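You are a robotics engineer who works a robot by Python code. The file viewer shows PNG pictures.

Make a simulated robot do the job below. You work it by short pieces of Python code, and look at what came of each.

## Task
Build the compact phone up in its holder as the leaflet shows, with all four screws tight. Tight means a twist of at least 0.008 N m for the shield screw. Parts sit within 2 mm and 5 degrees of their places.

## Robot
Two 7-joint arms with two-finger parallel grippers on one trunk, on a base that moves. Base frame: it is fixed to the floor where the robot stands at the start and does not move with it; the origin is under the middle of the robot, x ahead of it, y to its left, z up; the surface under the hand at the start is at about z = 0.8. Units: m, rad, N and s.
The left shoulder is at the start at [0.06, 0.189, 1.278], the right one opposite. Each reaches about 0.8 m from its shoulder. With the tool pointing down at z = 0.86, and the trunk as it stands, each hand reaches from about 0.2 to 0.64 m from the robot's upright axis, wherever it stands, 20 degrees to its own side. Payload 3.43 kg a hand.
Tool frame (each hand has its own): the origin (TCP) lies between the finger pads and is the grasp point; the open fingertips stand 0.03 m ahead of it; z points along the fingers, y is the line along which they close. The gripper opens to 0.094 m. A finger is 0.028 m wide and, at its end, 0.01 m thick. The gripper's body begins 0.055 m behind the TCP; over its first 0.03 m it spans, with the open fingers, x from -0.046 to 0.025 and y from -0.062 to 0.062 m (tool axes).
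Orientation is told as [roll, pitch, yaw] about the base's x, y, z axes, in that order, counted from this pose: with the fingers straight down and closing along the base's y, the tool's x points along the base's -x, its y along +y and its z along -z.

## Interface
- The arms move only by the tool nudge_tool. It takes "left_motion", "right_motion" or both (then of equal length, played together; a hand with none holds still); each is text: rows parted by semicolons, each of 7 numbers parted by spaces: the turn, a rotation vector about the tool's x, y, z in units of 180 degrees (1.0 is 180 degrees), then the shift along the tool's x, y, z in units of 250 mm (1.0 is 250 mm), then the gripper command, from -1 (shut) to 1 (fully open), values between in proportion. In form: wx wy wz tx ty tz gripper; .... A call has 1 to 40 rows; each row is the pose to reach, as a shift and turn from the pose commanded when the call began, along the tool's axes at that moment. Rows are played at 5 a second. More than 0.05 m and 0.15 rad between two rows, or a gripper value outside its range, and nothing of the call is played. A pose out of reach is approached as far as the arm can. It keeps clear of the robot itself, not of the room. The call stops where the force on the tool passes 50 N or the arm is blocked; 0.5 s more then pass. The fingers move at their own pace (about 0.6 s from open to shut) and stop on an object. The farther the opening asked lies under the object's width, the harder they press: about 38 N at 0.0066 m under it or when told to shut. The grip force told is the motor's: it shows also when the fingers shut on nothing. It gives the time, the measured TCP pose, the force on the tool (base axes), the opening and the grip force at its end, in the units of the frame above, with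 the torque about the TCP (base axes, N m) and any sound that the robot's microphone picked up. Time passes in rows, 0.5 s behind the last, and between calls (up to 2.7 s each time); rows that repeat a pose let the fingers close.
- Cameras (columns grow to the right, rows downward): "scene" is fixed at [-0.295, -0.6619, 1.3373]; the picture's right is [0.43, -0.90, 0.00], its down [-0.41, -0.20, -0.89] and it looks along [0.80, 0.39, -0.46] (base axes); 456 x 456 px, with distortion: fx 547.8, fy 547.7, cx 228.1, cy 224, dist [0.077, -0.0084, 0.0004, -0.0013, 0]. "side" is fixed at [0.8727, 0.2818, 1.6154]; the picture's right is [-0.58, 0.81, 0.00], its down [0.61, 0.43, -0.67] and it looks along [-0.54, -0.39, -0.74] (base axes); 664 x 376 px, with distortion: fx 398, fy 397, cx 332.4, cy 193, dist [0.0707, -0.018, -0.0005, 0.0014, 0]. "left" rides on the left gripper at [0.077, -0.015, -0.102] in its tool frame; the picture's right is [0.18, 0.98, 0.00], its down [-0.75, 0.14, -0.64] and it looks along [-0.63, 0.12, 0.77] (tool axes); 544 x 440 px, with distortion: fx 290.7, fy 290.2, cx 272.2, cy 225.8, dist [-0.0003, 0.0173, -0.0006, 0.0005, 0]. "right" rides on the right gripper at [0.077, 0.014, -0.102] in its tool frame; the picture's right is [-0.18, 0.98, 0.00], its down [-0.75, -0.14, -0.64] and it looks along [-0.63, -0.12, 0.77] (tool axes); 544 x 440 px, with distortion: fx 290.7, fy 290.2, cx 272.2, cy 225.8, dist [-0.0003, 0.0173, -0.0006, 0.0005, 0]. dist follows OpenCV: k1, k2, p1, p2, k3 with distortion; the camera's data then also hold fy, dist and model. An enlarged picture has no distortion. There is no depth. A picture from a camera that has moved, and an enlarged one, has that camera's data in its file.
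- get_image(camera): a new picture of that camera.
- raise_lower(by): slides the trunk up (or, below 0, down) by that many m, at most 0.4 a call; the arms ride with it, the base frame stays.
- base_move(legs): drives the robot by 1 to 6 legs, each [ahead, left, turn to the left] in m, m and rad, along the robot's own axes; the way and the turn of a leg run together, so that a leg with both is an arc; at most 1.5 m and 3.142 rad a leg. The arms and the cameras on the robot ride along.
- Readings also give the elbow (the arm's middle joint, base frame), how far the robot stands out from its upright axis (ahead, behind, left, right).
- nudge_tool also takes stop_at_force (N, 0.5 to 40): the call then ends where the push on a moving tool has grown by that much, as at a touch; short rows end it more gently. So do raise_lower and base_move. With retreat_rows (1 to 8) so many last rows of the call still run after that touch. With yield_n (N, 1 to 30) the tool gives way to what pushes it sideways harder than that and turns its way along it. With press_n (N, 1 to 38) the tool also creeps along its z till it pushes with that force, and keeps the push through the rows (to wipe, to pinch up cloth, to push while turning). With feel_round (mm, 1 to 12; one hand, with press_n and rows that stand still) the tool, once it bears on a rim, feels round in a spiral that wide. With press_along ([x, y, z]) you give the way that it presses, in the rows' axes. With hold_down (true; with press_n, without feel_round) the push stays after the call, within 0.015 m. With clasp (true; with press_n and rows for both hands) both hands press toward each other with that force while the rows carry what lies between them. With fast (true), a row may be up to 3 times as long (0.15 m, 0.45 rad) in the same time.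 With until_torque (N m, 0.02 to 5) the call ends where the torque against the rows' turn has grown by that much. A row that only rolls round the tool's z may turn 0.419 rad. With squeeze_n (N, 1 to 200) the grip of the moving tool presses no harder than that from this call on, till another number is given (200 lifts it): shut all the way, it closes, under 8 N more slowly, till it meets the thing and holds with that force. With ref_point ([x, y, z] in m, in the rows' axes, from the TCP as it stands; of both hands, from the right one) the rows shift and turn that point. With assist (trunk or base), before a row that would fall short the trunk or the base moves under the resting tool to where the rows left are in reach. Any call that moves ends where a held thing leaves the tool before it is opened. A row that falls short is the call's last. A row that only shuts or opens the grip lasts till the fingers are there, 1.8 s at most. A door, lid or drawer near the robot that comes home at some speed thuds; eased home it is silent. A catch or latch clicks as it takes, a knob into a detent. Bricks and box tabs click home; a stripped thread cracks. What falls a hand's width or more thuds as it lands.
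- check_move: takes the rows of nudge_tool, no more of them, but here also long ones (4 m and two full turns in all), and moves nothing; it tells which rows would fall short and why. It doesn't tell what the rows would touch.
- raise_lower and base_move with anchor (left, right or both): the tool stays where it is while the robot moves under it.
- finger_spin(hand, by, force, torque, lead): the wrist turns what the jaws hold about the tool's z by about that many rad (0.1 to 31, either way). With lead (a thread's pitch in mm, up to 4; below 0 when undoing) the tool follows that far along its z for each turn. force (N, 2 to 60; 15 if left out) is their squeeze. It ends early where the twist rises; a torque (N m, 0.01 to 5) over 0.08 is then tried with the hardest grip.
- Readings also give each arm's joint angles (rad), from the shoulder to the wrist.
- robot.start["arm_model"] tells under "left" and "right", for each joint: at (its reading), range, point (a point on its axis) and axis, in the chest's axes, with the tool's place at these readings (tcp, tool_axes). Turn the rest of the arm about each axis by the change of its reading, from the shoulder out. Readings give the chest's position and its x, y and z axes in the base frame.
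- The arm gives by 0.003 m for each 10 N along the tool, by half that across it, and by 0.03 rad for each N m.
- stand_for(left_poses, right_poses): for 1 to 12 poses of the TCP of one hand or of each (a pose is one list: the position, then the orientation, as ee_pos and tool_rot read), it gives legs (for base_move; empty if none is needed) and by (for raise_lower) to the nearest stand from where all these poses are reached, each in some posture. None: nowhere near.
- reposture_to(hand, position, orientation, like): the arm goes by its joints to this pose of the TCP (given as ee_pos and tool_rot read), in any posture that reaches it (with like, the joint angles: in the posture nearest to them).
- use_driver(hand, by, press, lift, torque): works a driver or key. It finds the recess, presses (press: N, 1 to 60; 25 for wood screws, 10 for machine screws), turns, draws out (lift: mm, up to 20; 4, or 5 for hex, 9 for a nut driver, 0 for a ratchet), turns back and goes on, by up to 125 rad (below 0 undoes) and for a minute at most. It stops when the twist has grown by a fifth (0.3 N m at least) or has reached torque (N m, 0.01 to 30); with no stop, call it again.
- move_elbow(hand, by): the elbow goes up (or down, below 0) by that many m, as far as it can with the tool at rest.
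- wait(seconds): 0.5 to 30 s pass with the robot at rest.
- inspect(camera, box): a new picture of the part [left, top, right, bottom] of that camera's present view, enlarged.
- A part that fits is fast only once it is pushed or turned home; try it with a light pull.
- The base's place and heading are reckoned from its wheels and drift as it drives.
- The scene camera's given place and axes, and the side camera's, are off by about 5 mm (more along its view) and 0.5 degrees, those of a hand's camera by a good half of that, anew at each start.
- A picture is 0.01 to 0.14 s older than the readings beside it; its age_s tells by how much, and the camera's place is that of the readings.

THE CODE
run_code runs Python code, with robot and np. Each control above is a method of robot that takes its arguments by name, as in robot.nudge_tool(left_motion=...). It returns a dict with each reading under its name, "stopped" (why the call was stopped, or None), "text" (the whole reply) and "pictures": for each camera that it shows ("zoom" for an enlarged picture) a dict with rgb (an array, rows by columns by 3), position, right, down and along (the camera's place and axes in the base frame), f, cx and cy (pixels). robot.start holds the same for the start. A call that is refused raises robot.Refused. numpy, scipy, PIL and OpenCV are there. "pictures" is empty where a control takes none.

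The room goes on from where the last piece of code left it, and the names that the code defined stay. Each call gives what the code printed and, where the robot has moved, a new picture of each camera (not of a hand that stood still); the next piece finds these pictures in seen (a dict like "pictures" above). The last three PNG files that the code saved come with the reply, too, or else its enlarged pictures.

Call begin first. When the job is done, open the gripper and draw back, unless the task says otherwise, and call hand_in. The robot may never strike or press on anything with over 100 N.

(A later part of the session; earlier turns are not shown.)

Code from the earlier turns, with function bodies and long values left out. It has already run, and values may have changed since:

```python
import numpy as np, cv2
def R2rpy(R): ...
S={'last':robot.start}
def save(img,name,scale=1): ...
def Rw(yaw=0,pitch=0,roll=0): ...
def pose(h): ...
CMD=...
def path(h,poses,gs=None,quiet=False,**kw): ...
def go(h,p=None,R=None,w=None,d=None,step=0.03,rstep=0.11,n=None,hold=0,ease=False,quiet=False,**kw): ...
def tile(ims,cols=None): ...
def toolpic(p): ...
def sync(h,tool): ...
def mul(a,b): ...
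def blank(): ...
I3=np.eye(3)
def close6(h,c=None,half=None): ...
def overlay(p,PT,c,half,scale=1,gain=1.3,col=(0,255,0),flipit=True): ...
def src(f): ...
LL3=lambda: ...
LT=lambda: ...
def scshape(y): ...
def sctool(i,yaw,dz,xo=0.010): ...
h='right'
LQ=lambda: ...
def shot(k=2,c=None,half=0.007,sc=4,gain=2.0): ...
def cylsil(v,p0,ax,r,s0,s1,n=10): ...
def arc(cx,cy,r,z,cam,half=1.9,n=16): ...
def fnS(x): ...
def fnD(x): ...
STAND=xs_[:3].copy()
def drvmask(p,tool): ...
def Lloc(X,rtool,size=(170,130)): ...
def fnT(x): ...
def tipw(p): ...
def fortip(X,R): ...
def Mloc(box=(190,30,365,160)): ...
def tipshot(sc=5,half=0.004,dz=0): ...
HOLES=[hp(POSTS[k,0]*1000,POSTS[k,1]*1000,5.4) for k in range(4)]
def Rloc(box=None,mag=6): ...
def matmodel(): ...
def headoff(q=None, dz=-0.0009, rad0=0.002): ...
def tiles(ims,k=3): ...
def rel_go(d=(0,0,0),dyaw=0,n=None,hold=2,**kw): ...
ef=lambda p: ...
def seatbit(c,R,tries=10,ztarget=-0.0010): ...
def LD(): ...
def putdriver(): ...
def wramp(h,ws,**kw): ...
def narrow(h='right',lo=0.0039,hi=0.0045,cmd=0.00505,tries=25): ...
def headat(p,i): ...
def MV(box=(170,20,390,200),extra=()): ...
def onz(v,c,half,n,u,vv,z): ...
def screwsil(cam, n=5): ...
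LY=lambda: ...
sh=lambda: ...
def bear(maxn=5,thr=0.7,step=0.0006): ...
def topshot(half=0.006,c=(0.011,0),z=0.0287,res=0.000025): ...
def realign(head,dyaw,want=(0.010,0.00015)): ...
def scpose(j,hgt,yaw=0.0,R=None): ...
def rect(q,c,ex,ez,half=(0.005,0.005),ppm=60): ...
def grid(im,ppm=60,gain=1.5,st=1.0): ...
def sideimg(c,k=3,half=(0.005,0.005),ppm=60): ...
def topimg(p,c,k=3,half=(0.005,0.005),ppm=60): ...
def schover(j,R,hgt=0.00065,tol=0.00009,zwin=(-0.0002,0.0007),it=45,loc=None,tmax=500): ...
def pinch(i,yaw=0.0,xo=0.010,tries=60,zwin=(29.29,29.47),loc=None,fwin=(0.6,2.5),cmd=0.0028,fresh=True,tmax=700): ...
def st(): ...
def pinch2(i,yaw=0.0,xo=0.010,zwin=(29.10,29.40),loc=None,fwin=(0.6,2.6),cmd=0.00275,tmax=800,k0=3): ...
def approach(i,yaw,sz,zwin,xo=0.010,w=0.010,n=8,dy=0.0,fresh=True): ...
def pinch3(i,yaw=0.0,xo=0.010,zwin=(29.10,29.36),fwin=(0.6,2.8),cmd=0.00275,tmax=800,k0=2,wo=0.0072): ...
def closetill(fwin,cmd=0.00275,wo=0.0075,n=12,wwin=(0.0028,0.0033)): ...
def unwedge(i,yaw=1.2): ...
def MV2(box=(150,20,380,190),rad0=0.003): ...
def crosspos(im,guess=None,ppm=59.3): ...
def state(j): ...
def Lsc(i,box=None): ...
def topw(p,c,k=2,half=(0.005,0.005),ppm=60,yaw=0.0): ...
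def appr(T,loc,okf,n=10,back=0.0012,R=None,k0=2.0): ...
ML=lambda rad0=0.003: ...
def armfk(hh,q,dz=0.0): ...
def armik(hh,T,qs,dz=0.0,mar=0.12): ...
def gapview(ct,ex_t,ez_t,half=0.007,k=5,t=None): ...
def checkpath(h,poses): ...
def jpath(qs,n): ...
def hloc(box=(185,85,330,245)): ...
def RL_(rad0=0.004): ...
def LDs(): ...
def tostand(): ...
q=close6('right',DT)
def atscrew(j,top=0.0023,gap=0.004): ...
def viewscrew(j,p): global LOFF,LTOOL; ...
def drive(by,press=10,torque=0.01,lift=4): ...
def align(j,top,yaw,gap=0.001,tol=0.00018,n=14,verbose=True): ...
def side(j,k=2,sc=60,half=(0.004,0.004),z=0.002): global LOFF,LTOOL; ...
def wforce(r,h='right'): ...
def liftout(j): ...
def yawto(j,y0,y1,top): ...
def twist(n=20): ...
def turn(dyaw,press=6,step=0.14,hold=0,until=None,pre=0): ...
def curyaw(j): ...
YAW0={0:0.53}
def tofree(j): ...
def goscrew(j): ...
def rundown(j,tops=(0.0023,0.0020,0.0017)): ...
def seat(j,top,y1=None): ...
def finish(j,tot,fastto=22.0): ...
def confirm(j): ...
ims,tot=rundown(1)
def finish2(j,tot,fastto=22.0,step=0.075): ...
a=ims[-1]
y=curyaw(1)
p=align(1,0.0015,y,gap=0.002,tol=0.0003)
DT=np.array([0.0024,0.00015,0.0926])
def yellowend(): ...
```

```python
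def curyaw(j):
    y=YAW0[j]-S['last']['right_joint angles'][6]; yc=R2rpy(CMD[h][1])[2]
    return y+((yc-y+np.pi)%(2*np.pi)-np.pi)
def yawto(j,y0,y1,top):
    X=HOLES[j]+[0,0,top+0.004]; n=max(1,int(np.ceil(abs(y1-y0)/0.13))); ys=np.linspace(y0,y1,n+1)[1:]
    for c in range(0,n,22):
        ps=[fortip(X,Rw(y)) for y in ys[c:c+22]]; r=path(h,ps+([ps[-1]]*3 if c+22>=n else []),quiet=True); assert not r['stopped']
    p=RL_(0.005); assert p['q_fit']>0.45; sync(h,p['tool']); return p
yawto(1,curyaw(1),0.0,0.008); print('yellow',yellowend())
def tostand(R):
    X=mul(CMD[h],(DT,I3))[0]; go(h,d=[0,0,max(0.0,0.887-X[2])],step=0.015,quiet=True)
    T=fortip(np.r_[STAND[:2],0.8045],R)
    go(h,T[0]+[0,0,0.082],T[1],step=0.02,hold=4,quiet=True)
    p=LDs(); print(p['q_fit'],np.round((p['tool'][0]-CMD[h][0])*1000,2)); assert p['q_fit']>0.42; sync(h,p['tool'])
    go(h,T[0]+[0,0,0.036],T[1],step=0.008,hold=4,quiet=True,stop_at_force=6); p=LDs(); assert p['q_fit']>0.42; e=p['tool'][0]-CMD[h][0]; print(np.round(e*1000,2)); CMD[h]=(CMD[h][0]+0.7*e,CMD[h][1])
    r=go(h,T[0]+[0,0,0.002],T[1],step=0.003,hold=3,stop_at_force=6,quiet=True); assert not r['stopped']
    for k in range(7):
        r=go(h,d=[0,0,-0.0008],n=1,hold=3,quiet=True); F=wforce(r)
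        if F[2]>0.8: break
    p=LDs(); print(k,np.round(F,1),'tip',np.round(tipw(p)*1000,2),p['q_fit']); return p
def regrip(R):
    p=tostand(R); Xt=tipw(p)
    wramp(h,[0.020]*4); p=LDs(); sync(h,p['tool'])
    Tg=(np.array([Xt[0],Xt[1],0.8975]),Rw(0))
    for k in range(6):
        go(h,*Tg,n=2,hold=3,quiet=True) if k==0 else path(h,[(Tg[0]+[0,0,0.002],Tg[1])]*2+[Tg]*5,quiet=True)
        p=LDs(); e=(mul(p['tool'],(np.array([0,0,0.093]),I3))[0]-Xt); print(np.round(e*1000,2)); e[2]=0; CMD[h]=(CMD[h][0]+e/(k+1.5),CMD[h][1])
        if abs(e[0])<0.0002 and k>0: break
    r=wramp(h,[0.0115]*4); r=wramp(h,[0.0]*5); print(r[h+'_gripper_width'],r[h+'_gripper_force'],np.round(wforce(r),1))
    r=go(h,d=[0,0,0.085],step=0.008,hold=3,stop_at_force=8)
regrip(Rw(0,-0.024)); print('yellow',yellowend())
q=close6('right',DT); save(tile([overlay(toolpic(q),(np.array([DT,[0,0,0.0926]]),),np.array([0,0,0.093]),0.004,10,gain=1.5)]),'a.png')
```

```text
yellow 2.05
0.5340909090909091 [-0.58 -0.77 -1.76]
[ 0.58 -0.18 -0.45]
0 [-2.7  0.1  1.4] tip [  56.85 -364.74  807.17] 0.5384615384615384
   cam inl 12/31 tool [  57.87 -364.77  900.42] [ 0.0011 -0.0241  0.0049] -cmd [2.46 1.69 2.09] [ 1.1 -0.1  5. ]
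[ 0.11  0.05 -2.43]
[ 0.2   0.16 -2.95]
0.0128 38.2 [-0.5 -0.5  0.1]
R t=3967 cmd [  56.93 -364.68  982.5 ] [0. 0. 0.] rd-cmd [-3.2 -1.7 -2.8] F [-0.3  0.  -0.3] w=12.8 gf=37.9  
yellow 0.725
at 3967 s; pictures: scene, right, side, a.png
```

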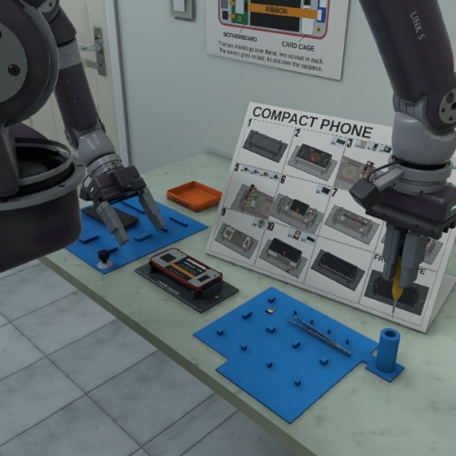

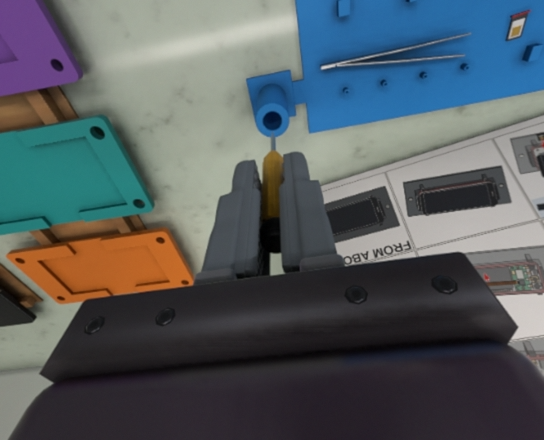

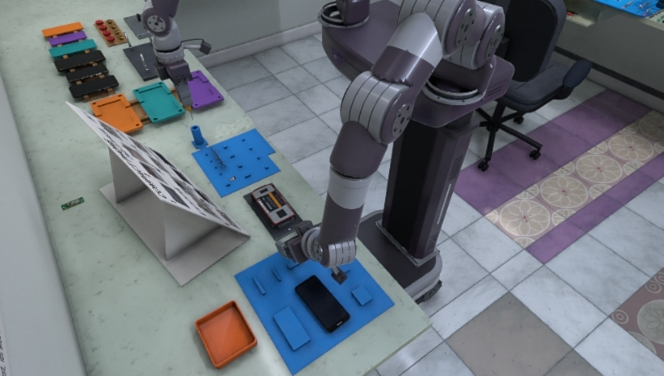

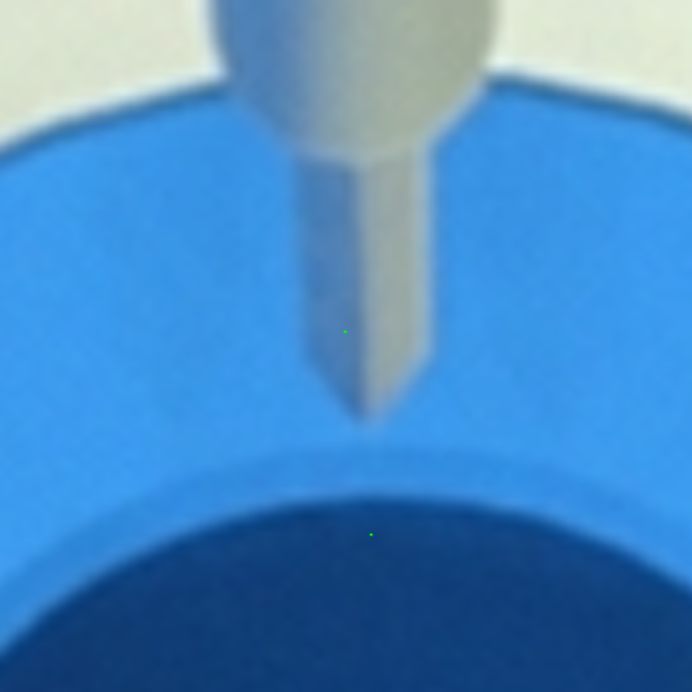

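```python
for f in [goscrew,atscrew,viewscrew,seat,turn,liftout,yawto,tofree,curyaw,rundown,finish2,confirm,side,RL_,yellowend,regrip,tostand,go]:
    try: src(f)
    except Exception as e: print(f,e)
print(DT,HOLES,YAW0)
blank()
```

```text
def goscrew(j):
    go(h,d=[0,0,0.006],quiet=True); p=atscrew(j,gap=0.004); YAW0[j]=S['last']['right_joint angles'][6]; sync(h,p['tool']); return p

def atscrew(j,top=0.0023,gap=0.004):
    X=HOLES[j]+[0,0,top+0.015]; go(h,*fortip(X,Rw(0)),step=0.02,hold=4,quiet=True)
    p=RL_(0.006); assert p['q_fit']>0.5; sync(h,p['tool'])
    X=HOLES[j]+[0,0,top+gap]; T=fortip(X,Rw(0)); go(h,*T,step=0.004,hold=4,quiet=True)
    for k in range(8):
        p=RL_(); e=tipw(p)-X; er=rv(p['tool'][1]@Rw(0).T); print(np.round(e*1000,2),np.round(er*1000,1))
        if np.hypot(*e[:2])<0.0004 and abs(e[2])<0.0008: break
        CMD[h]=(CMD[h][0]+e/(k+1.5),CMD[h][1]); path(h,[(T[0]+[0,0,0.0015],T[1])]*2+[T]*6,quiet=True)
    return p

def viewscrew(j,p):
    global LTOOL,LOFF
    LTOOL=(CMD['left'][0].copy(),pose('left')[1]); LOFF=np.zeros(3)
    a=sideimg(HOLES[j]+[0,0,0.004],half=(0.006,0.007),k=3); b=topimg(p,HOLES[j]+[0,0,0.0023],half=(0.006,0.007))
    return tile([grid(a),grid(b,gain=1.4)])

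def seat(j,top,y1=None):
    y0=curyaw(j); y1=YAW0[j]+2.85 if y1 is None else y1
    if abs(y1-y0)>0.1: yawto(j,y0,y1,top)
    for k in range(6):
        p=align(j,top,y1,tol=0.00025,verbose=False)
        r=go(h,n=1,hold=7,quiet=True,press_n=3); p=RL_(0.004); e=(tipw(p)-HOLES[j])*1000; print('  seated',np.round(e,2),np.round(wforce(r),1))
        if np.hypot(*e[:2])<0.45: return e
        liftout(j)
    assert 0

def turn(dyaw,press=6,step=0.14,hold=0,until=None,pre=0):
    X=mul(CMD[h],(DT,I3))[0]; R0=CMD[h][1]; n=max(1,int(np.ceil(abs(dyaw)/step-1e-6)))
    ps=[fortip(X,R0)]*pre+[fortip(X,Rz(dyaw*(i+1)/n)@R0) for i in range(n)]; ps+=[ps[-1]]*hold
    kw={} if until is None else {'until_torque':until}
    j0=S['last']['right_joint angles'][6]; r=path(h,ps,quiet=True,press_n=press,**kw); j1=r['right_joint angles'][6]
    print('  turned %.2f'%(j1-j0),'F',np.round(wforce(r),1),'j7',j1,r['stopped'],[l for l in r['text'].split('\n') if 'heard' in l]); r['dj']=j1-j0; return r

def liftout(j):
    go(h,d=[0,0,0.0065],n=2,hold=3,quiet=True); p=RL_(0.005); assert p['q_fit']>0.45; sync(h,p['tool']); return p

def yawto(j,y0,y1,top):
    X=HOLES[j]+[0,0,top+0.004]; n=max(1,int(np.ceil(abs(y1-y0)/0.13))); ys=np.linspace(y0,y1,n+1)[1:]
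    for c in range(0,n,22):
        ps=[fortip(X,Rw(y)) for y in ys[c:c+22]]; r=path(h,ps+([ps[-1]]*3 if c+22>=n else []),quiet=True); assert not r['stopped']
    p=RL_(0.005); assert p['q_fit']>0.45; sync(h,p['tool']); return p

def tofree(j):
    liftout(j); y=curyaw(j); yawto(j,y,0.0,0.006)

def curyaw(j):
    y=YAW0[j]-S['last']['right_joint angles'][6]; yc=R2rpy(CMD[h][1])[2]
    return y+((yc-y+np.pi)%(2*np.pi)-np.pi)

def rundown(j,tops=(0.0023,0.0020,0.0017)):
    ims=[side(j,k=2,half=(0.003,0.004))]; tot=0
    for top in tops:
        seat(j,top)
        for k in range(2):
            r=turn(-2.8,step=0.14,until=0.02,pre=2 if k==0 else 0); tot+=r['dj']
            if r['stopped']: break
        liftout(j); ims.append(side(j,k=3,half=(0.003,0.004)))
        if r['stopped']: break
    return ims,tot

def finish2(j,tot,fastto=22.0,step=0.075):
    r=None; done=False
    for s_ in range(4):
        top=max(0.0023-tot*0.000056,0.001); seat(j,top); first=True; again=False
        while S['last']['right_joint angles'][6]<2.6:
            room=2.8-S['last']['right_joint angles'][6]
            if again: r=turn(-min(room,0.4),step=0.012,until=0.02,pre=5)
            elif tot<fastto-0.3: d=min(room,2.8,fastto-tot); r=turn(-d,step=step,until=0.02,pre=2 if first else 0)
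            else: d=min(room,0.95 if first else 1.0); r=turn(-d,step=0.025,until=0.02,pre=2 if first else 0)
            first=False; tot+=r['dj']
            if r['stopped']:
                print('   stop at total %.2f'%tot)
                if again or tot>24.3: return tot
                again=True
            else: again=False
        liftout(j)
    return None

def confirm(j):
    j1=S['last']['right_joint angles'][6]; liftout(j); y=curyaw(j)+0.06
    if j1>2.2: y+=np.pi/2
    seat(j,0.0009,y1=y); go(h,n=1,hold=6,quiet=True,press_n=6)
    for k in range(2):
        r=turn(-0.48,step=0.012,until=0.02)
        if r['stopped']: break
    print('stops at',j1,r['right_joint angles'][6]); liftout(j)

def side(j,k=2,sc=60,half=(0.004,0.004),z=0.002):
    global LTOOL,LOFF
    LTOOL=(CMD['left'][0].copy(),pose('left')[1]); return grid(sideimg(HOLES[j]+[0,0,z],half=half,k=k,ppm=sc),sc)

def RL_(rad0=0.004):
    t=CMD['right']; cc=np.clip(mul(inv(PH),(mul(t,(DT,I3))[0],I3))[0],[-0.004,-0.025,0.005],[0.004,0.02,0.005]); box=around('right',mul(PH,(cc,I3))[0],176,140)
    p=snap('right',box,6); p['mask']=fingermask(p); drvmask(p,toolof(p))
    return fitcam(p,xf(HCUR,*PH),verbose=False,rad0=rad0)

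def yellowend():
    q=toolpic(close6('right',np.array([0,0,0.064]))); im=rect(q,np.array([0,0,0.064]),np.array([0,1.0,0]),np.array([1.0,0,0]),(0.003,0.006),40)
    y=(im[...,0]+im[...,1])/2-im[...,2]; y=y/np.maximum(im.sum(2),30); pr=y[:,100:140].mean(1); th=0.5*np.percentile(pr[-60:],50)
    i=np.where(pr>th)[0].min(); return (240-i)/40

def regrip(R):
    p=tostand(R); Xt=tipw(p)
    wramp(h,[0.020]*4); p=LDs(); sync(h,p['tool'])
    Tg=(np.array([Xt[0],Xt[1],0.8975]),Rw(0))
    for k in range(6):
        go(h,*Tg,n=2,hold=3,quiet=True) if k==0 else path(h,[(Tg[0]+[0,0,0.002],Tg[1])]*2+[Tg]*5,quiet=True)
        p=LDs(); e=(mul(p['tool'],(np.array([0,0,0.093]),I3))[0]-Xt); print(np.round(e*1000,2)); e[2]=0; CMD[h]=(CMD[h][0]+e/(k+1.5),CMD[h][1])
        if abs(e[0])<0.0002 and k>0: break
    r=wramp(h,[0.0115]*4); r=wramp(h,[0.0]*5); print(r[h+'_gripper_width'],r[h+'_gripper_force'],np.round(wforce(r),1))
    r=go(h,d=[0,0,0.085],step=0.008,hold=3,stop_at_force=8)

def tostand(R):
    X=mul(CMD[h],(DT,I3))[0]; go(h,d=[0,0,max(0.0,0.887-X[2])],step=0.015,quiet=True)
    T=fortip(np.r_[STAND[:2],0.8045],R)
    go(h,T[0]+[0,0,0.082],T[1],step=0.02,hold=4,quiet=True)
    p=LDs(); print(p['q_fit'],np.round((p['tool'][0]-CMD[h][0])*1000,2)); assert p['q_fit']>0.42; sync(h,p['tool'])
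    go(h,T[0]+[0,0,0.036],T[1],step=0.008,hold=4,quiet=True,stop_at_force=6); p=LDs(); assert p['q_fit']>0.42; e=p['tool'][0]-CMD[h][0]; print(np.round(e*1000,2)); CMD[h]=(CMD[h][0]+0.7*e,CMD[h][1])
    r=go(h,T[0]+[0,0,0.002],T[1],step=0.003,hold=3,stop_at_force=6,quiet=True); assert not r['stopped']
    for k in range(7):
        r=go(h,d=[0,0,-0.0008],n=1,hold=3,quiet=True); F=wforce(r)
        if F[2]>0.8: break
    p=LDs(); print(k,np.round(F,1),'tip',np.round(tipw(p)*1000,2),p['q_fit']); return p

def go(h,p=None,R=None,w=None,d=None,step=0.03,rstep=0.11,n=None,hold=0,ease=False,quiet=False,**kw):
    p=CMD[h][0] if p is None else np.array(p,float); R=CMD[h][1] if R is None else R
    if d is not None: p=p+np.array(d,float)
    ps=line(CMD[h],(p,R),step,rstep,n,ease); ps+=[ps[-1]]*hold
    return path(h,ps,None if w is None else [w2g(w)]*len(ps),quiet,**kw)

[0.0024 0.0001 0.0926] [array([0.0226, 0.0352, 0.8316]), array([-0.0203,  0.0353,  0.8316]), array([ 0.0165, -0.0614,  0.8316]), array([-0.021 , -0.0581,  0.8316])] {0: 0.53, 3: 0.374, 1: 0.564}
at 3967 s; pictures: z.png
```

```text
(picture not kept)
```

```python
DT=np.array([0.0011,0.0,0.093])
r=go(h,[0.04,-0.15,0.985],Rw(0),quiet=True); print(r['stopped'])
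p=atscrew(1,top=0.0016,gap=0.004); YAW0[1]=S['last']['right_joint angles'][6]; sync(h,p['tool']); print(YAW0, yellowend())
save(viewscrew(1,p))
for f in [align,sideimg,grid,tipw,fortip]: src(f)
```

```text
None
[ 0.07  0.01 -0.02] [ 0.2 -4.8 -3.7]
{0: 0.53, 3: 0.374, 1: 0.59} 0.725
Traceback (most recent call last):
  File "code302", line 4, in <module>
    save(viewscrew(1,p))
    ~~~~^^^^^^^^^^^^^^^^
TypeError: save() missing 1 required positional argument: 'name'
at 3974 s; pictures: scene, right, side, 14130_zoom.png, 14131_zoom.png, 14132_zoom.png
```

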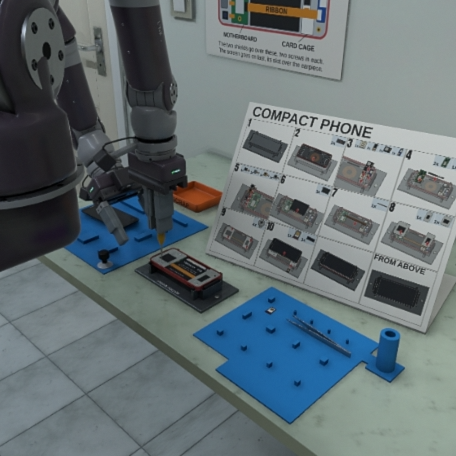

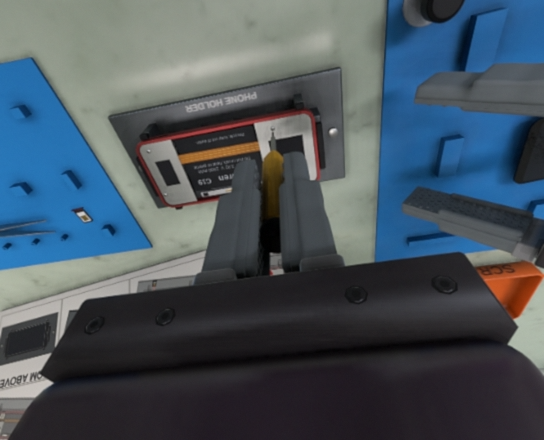

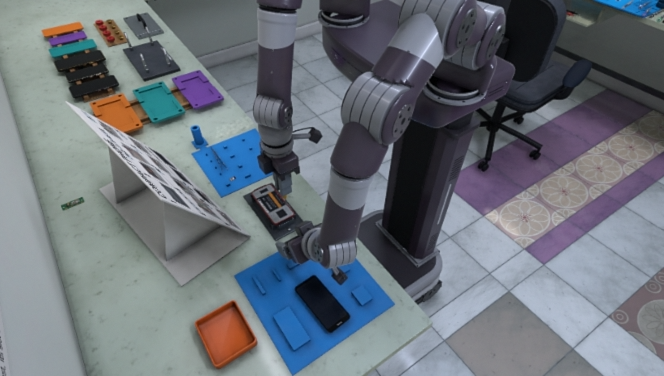

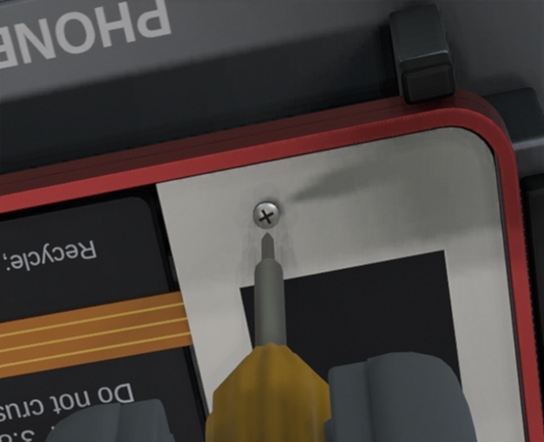

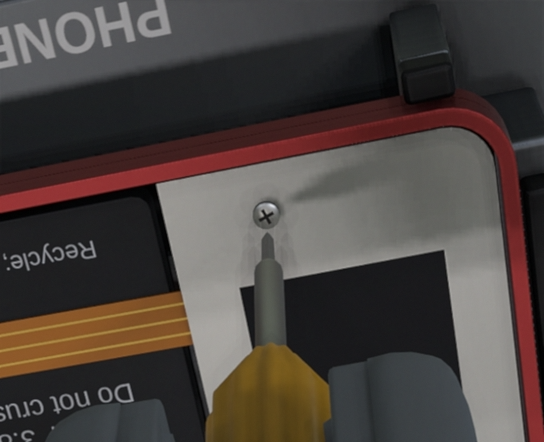

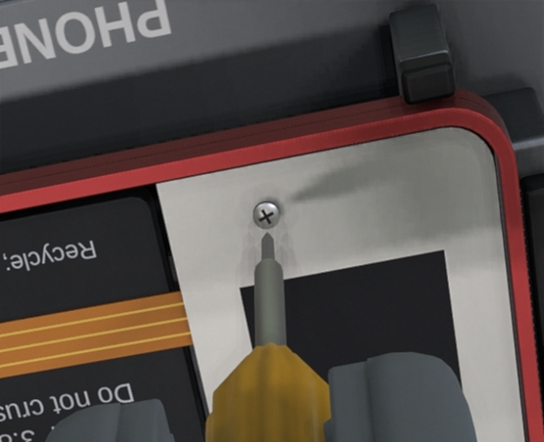

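```python
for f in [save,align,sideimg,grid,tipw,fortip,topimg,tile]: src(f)
save(viewscrew(1,p),'a.png')
```

```text
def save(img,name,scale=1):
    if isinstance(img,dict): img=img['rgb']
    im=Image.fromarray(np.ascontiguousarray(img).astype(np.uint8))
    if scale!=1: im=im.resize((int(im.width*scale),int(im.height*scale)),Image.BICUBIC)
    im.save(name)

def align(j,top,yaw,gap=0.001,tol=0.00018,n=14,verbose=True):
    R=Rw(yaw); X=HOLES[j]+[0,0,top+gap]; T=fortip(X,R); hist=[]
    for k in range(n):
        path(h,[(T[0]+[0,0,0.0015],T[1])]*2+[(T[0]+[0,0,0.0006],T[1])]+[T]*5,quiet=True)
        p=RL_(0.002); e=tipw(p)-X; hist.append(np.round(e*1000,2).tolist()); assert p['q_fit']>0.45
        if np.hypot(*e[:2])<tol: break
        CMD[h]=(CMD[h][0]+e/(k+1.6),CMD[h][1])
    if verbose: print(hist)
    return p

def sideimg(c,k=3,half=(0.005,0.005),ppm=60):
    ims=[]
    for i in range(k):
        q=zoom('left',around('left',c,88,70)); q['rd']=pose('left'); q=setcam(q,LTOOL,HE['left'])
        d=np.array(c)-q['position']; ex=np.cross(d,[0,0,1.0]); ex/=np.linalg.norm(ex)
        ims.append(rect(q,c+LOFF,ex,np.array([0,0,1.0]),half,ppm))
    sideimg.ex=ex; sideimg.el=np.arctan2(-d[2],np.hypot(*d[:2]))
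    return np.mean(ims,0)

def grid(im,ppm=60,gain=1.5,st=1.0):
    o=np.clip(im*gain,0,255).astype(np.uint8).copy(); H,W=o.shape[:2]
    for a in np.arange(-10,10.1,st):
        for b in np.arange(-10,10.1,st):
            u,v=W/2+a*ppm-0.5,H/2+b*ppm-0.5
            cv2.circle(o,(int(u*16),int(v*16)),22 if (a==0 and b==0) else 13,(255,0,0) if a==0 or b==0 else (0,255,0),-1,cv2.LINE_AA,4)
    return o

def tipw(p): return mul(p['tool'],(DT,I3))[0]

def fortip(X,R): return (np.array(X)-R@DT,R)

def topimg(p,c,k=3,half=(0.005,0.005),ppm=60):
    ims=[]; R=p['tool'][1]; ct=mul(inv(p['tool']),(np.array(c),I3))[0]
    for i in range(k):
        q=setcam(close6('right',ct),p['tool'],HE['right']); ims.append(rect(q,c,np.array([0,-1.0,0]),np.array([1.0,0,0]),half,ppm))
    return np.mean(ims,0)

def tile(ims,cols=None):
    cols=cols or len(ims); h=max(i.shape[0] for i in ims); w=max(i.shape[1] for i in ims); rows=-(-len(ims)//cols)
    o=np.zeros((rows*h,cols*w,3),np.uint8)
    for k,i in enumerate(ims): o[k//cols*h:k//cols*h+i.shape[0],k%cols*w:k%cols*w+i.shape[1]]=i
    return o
at 3974 s; pictures: a.png
```

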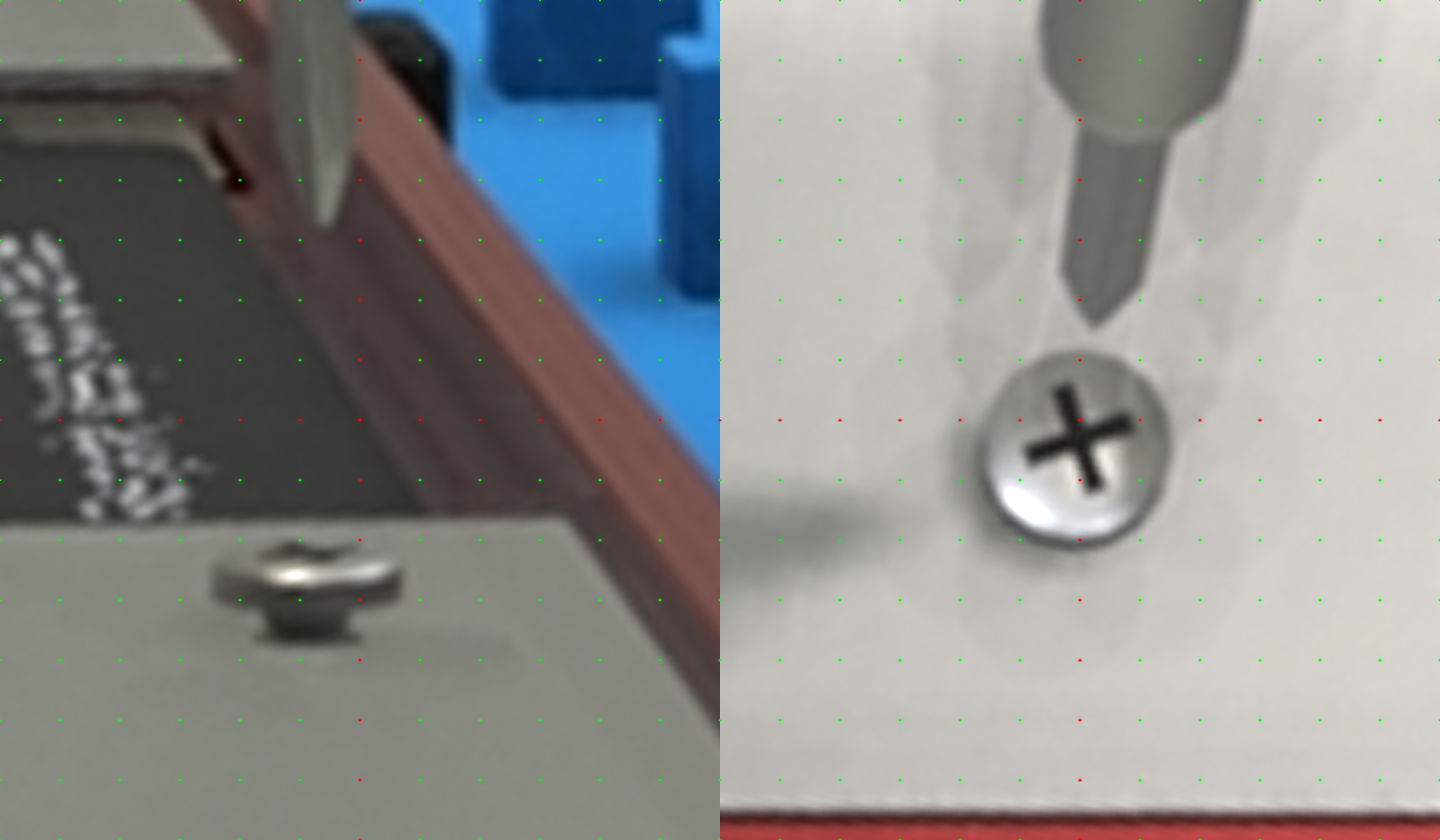

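```python
DT=np.array([0.0014,0.00005,0.0918])
tot=14.5
ims=[side(1,k=2,half=(0.003,0.004))]
seat(1,0.0015)
for k in range(2):
    r=turn(-2.8,press=5,step=0.1,until=0.02,pre=2 if k==0 else 0); tot+=r['dj']
    if r['stopped']: break
print(tot); liftout(1); ims.append(side(1,k=3,half=(0.003,0.004))); print(yellowend())
save(tile(ims),'a.png')
```

```text
seated [0.09 0.19 0.38] [-0.2 -0.2  2.2]
  turned 2.80 F [ 1.  -1.   5.3] j7 -0.04 None []
  turned 2.79 F [0.9 0.1 6.8] j7 2.749 None []
20.089000000000002
0.7
at 4010 s; pictures: scene, right, side, a.png
```

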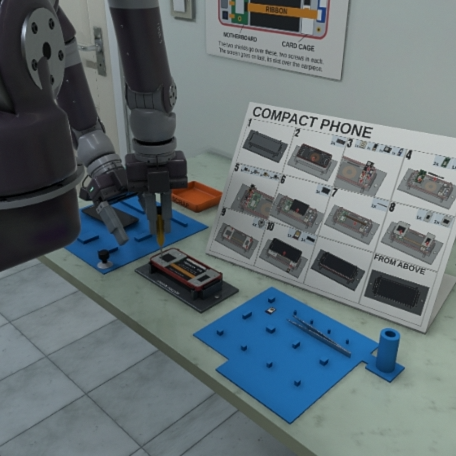

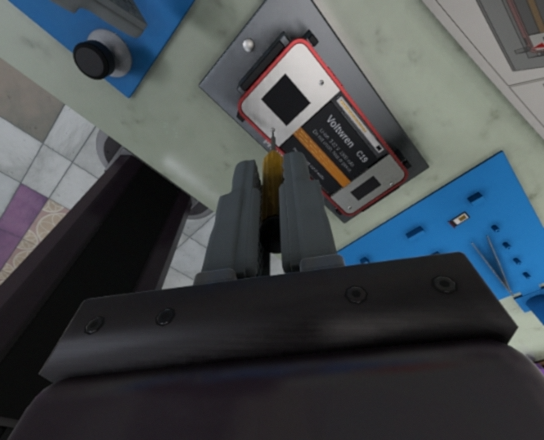

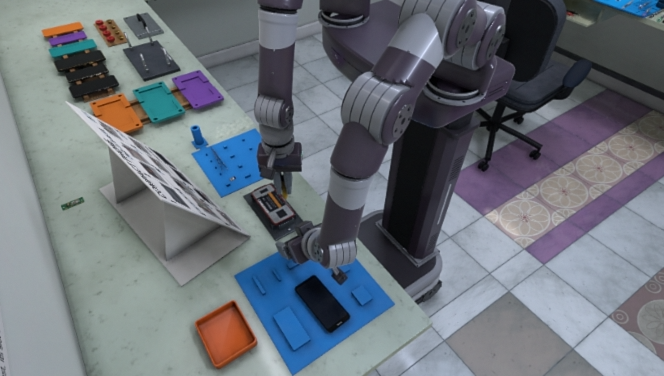

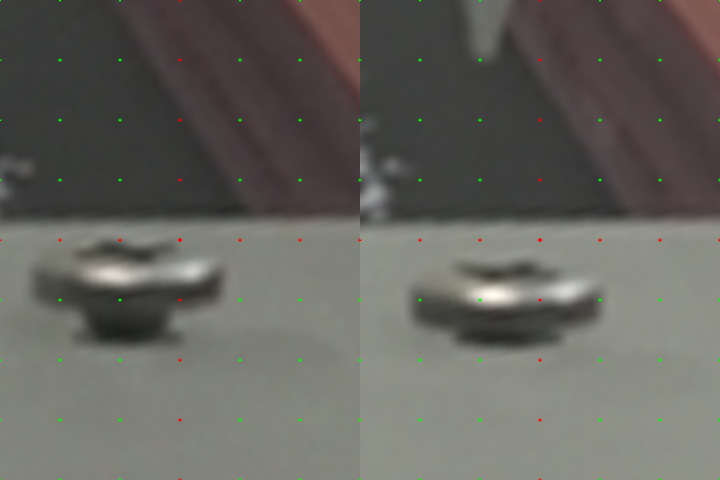

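```python
t1=finish2(1,tot); print(t1)
if t1 is not None: confirm(1)
ims.append(side(1,k=3,half=(0.003,0.004))); print(yellowend())
save(tile(ims),'a.png')
```

```text
seated [0.09 0.17 0.03] [-0.2 -0.1  1.6]
  turned 1.93 F [-0.1 -0.3  3.8] j7 -0.927 None []
  turned 0.99 F [1.  0.5 4.7] j7 0.066 None []
  turned 1.01 F [-0.   0.1  4.2] j7 1.073 None []
  turned 1.00 F [-0.9 -0.7  6.1] j7 2.072 None []
  turned 0.72 F [-0.8  1.1  7.4] j7 2.796 None []
  seated [-0.03  0.12 -0.01] [-0.3 -0.3  2.2]
R t=4087 cmd [-21.4   36.16 925.35] [0.   0.   2.49] rd-cmd [-0.6 -1.  -1.2] F [ 0.  -0.3  0.3] w=12.8 gf=38.1 STOP: stopped in row 14 (right hand): the torque grew by the amount asked; the commanded pose is 
   CMD reset to reading [-22.   35.2 924.1]
  turned 0.27 F [ 0.  -0.3  0.3] j7 -2.581 stopped in row 14 (right hand): the torque grew by the amount asked; the commanded pose is now the measured one []
   stop at total 26.01
26.013
  seated [-0.07 -0.32  0.45] [-0.4 -0.4  2.5]
R t=4099 cmd [-21.59  35.85 925.25] [0.    0.    2.747] rd-cmd [-0.3 -0.4 -1.9] F [0.7 0.6 0.2] w=12.8 gf=37.5 STOP: stopped in row 12 (right hand): the torque grew by the amount asked; the commanded pose is 
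   CMD reset to reading [-21.9  35.4 923.4]
  turned 0.12 F [0.7 0.6 0.2] j7 -2.51 stopped in row 12 (right hand): the torque grew by the amount asked; the commanded pose is now the measured one []
stops at -2.581 -2.51
0.7
at 4100 s; pictures: scene, right, side, a.png
```

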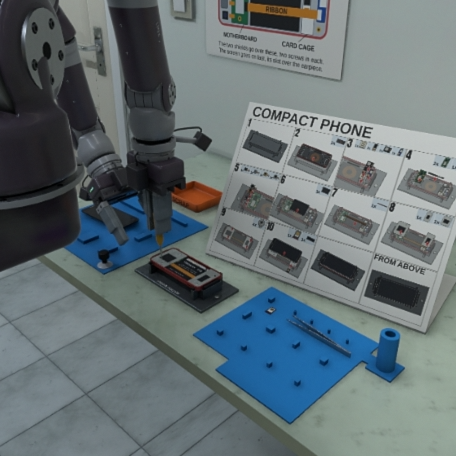

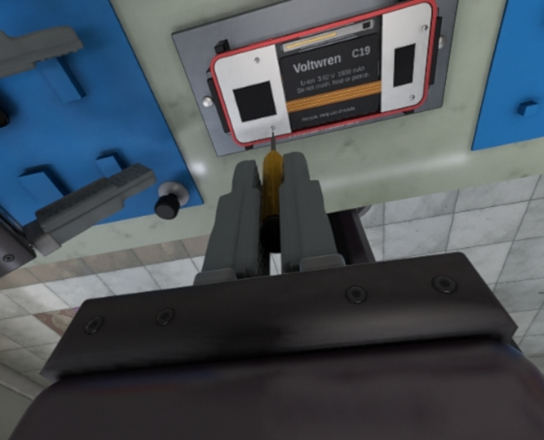

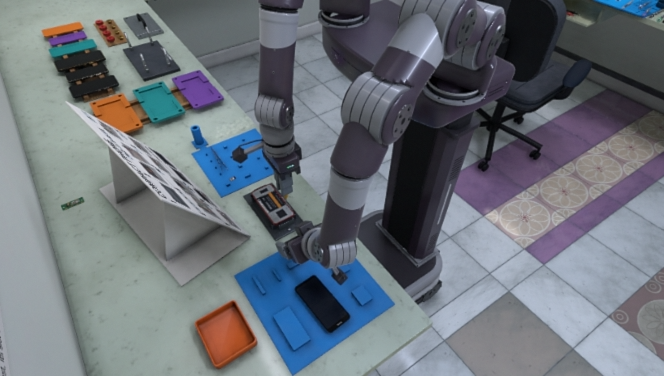

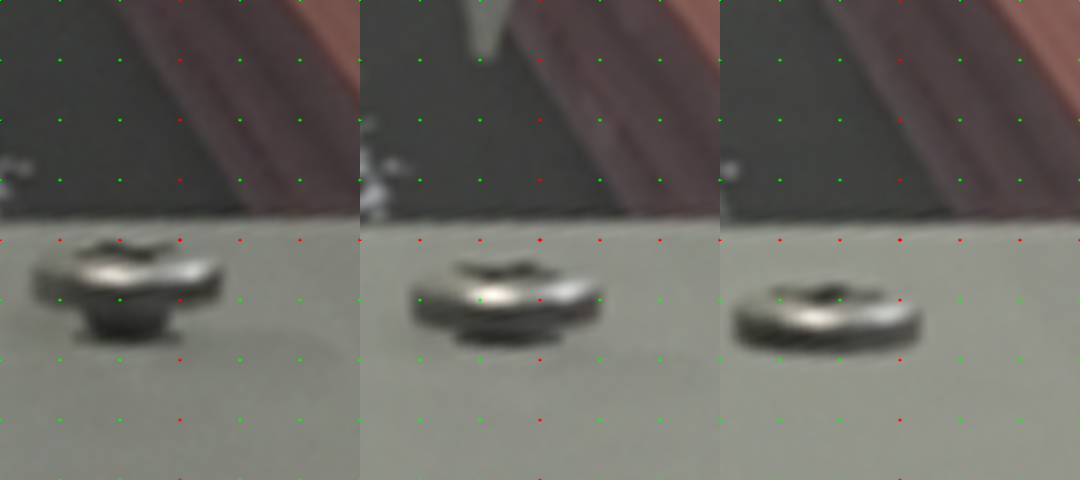

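```python
y=curyaw(1); yawto(1,y,0.0,0.006)
p=goscrew(2); print(YAW0,yellowend())
save(viewscrew(2,p),'a.png')
```

```text
[-0.31  0.11  0.78] [1.5 0.6 0.4]
{0: 0.53, 3: 0.374, 1: 0.59, 2: 0.311} 0.7
at 4110 s; pictures: scene, right, side, a.png
```

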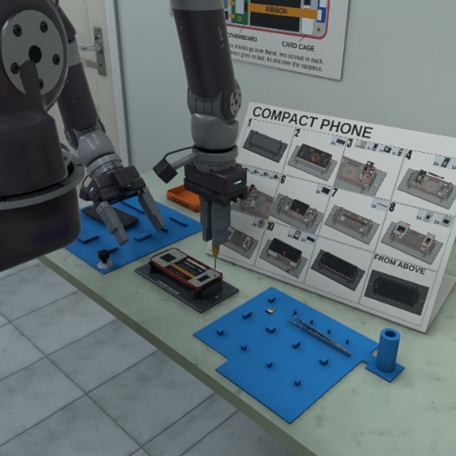

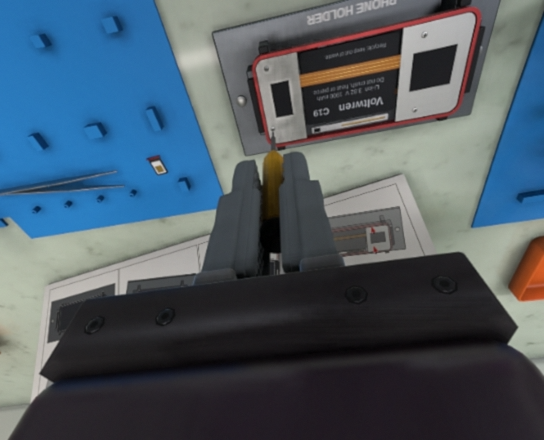

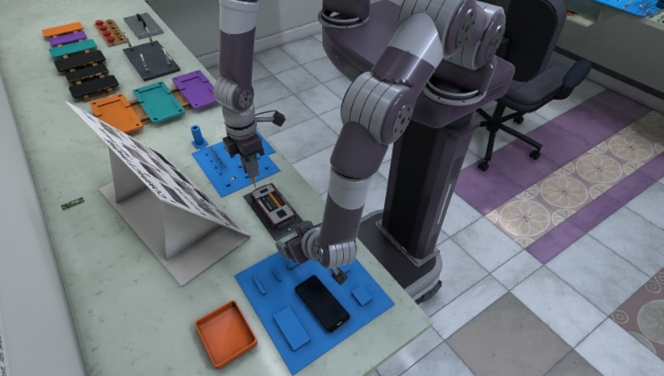

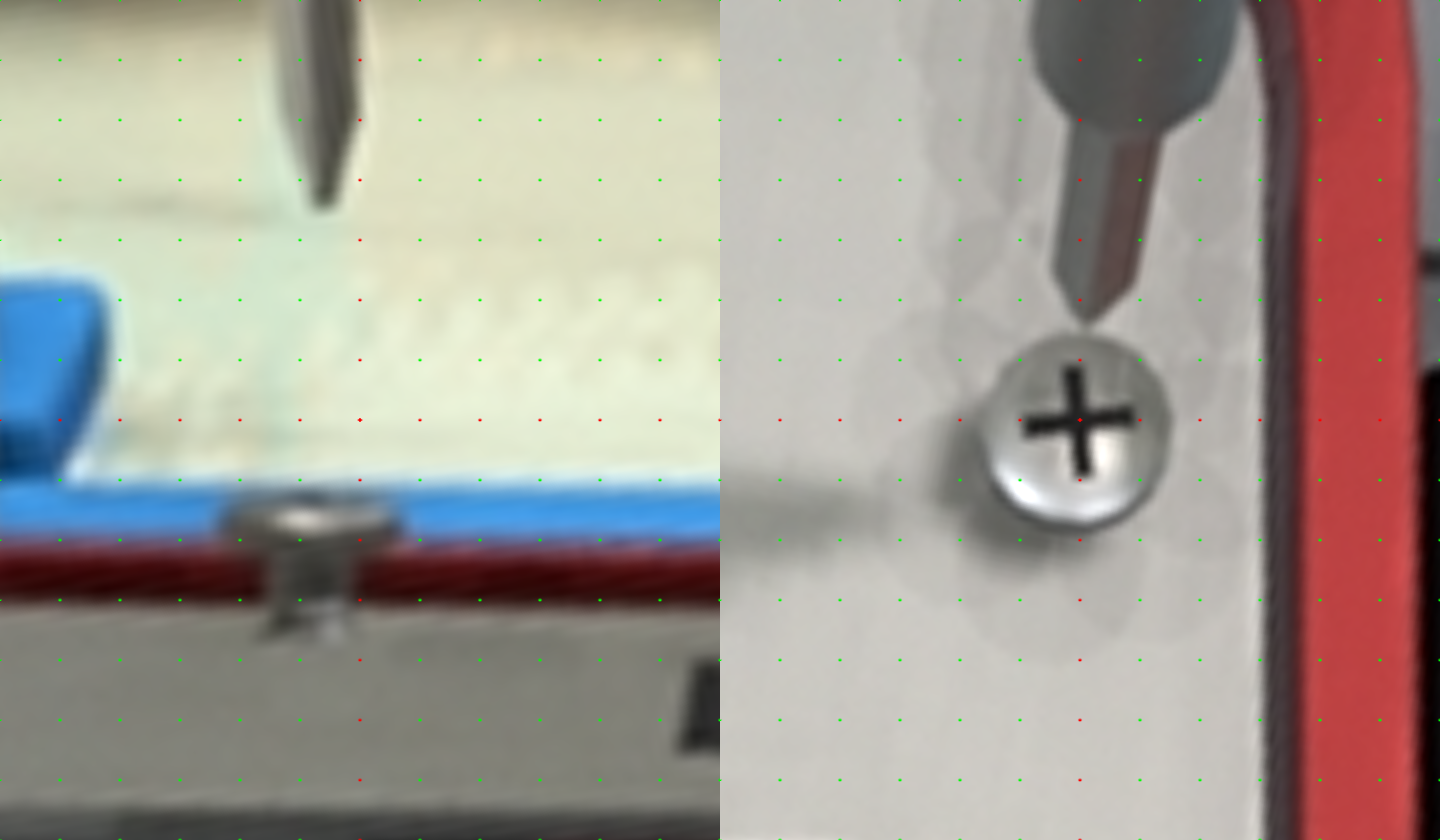

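```python
ims,tot=rundown(2); print(tot,yellowend())
save(tile(ims),'a.png')
```

```text
seated [0.14 0.17 1.32] [-0.7 -0.   1.8]
  turned 2.80 F [-1.2  0.2  5.2] j7 -0.035 None []
  turned 2.80 F [-2.6 -0.4  7.6] j7 2.761 None []
  seated [-0.01  0.25  1.02] [ 0.  -0.1  1.8]
  turned 2.81 F [-0.6  0.1  8.5] j7 -0.045 None []
  turned 2.78 F [-1.1  0.1  5.8] j7 2.735 None []
  seated [0.14 0.2  0.72] [-0.6 -0.   1.9]
  turned 2.79 F [0.7 0.2 8.3] j7 -0.051 None []
  turned 2.80 F [-0.8  0.1  3.8] j7 2.749 None []
16.774 0.775
at 4196 s; pictures: scene, right, side, a.png
```

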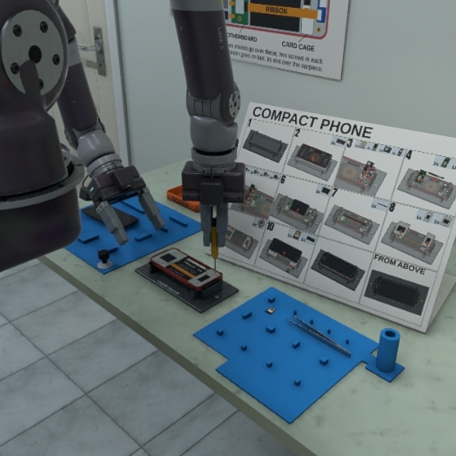

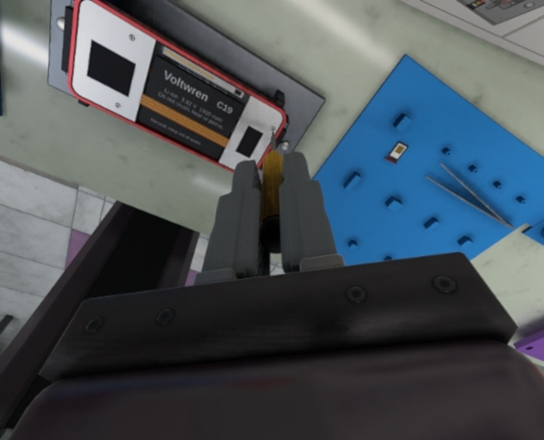

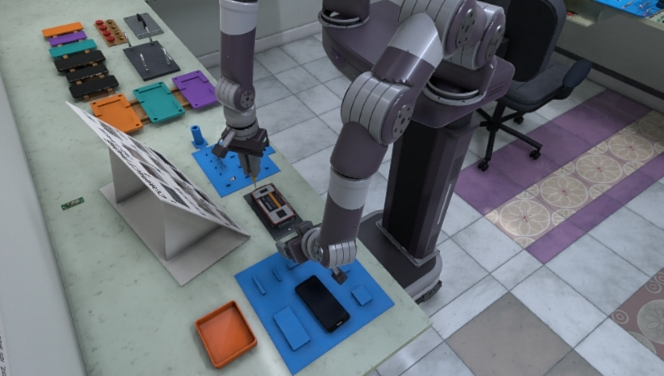

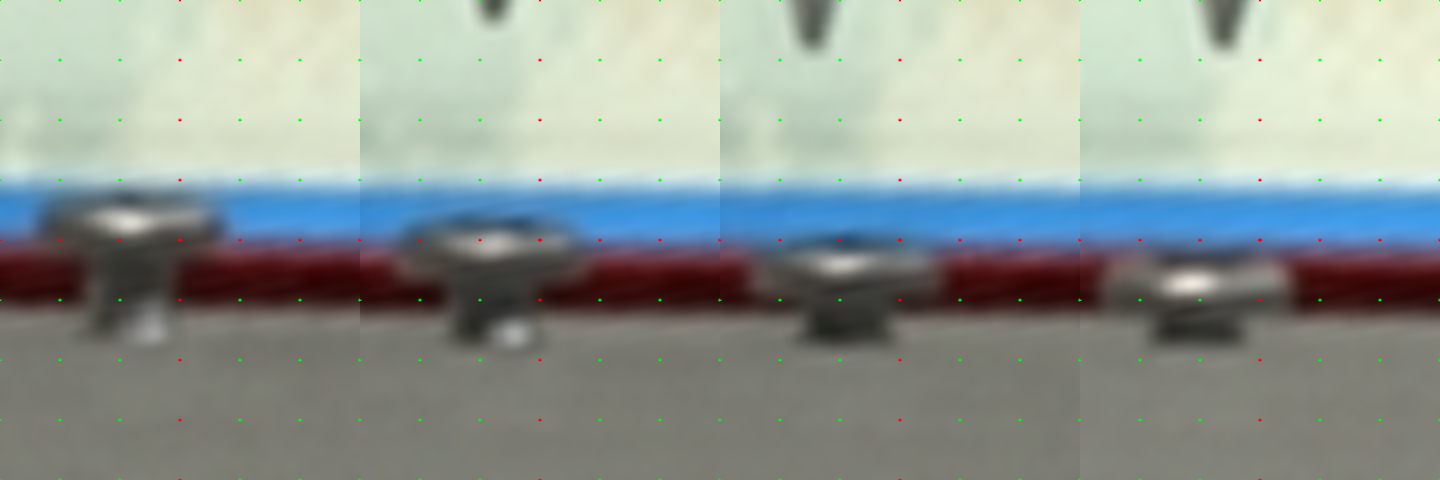

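```python
DT[0]=0.0015
t2=finish2(2,tot); print(t2)
if t2 is not None: confirm(2)
ims.append(side(2,k=3,half=(0.003,0.004))); print(yellowend())
save(tile(ims),'a.png')
```

```text
seated [0.25 0.17 0.48] [-0.4  0.2  1.9]
  turned 2.80 F [-1.3  0.3  5. ] j7 -0.042 None []
  turned 2.43 F [-0.   0.6  6.8] j7 2.386 None []
  turned 0.42 F [-0.8  0.9  5.5] j7 2.801 None []
  seated [0.12 0.24 0.23] [ 0.1 -0.4  2.2]
  turned 0.92 F [-0.7  0.4  4. ] j7 -1.932 None []
  turned 1.02 F [-0.5 -0.1  5. ] j7 -0.916 None []
R t=4290 cmd [ 17.99 -61.13 925.39] [0.    0.    0.211] rd-cmd [ 0.2 -1.3 -1.5] F [-0.3  0.8  0.7] w=12.8 gf=37.7 STOP: stopped in row 40 (right hand): the torque grew by the amount asked; the commanded pose is 
   CMD reset to reading [ 18.2 -62.4 923.9]
  turned 0.97 F [-0.3  0.8  0.7] j7 0.056 stopped in row 40 (right hand): the torque grew by the amount asked; the commanded pose is now the measured one []
   stop at total 25.32
25.323999999999998
  seated [ 0.07 -0.12  0.13] [-0.5 -0.4  2.1]
R t=4307 cmd [ 17.98 -61.69 925.25] [ 0.     0.    -0.164] rd-cmd [ 0.6  1.3 -0.7] F [-0.7 -0.8 -0.1] w=12.8 gf=38.3 STOP: stopped in row 7 (right hand): the torque grew by the amount asked; the commanded pose is  
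   CMD reset to reading [ 18.6 -60.3 924.6]
  turned 0.06 F [-0.7 -0.8 -0.1] j7 0.08 stopped in row 7 (right hand): the torque grew by the amount asked; the commanded pose is now the measured one []
stops at 0.056 0.08
0.825
at 4308 s; pictures: scene, right, side, a.png
```

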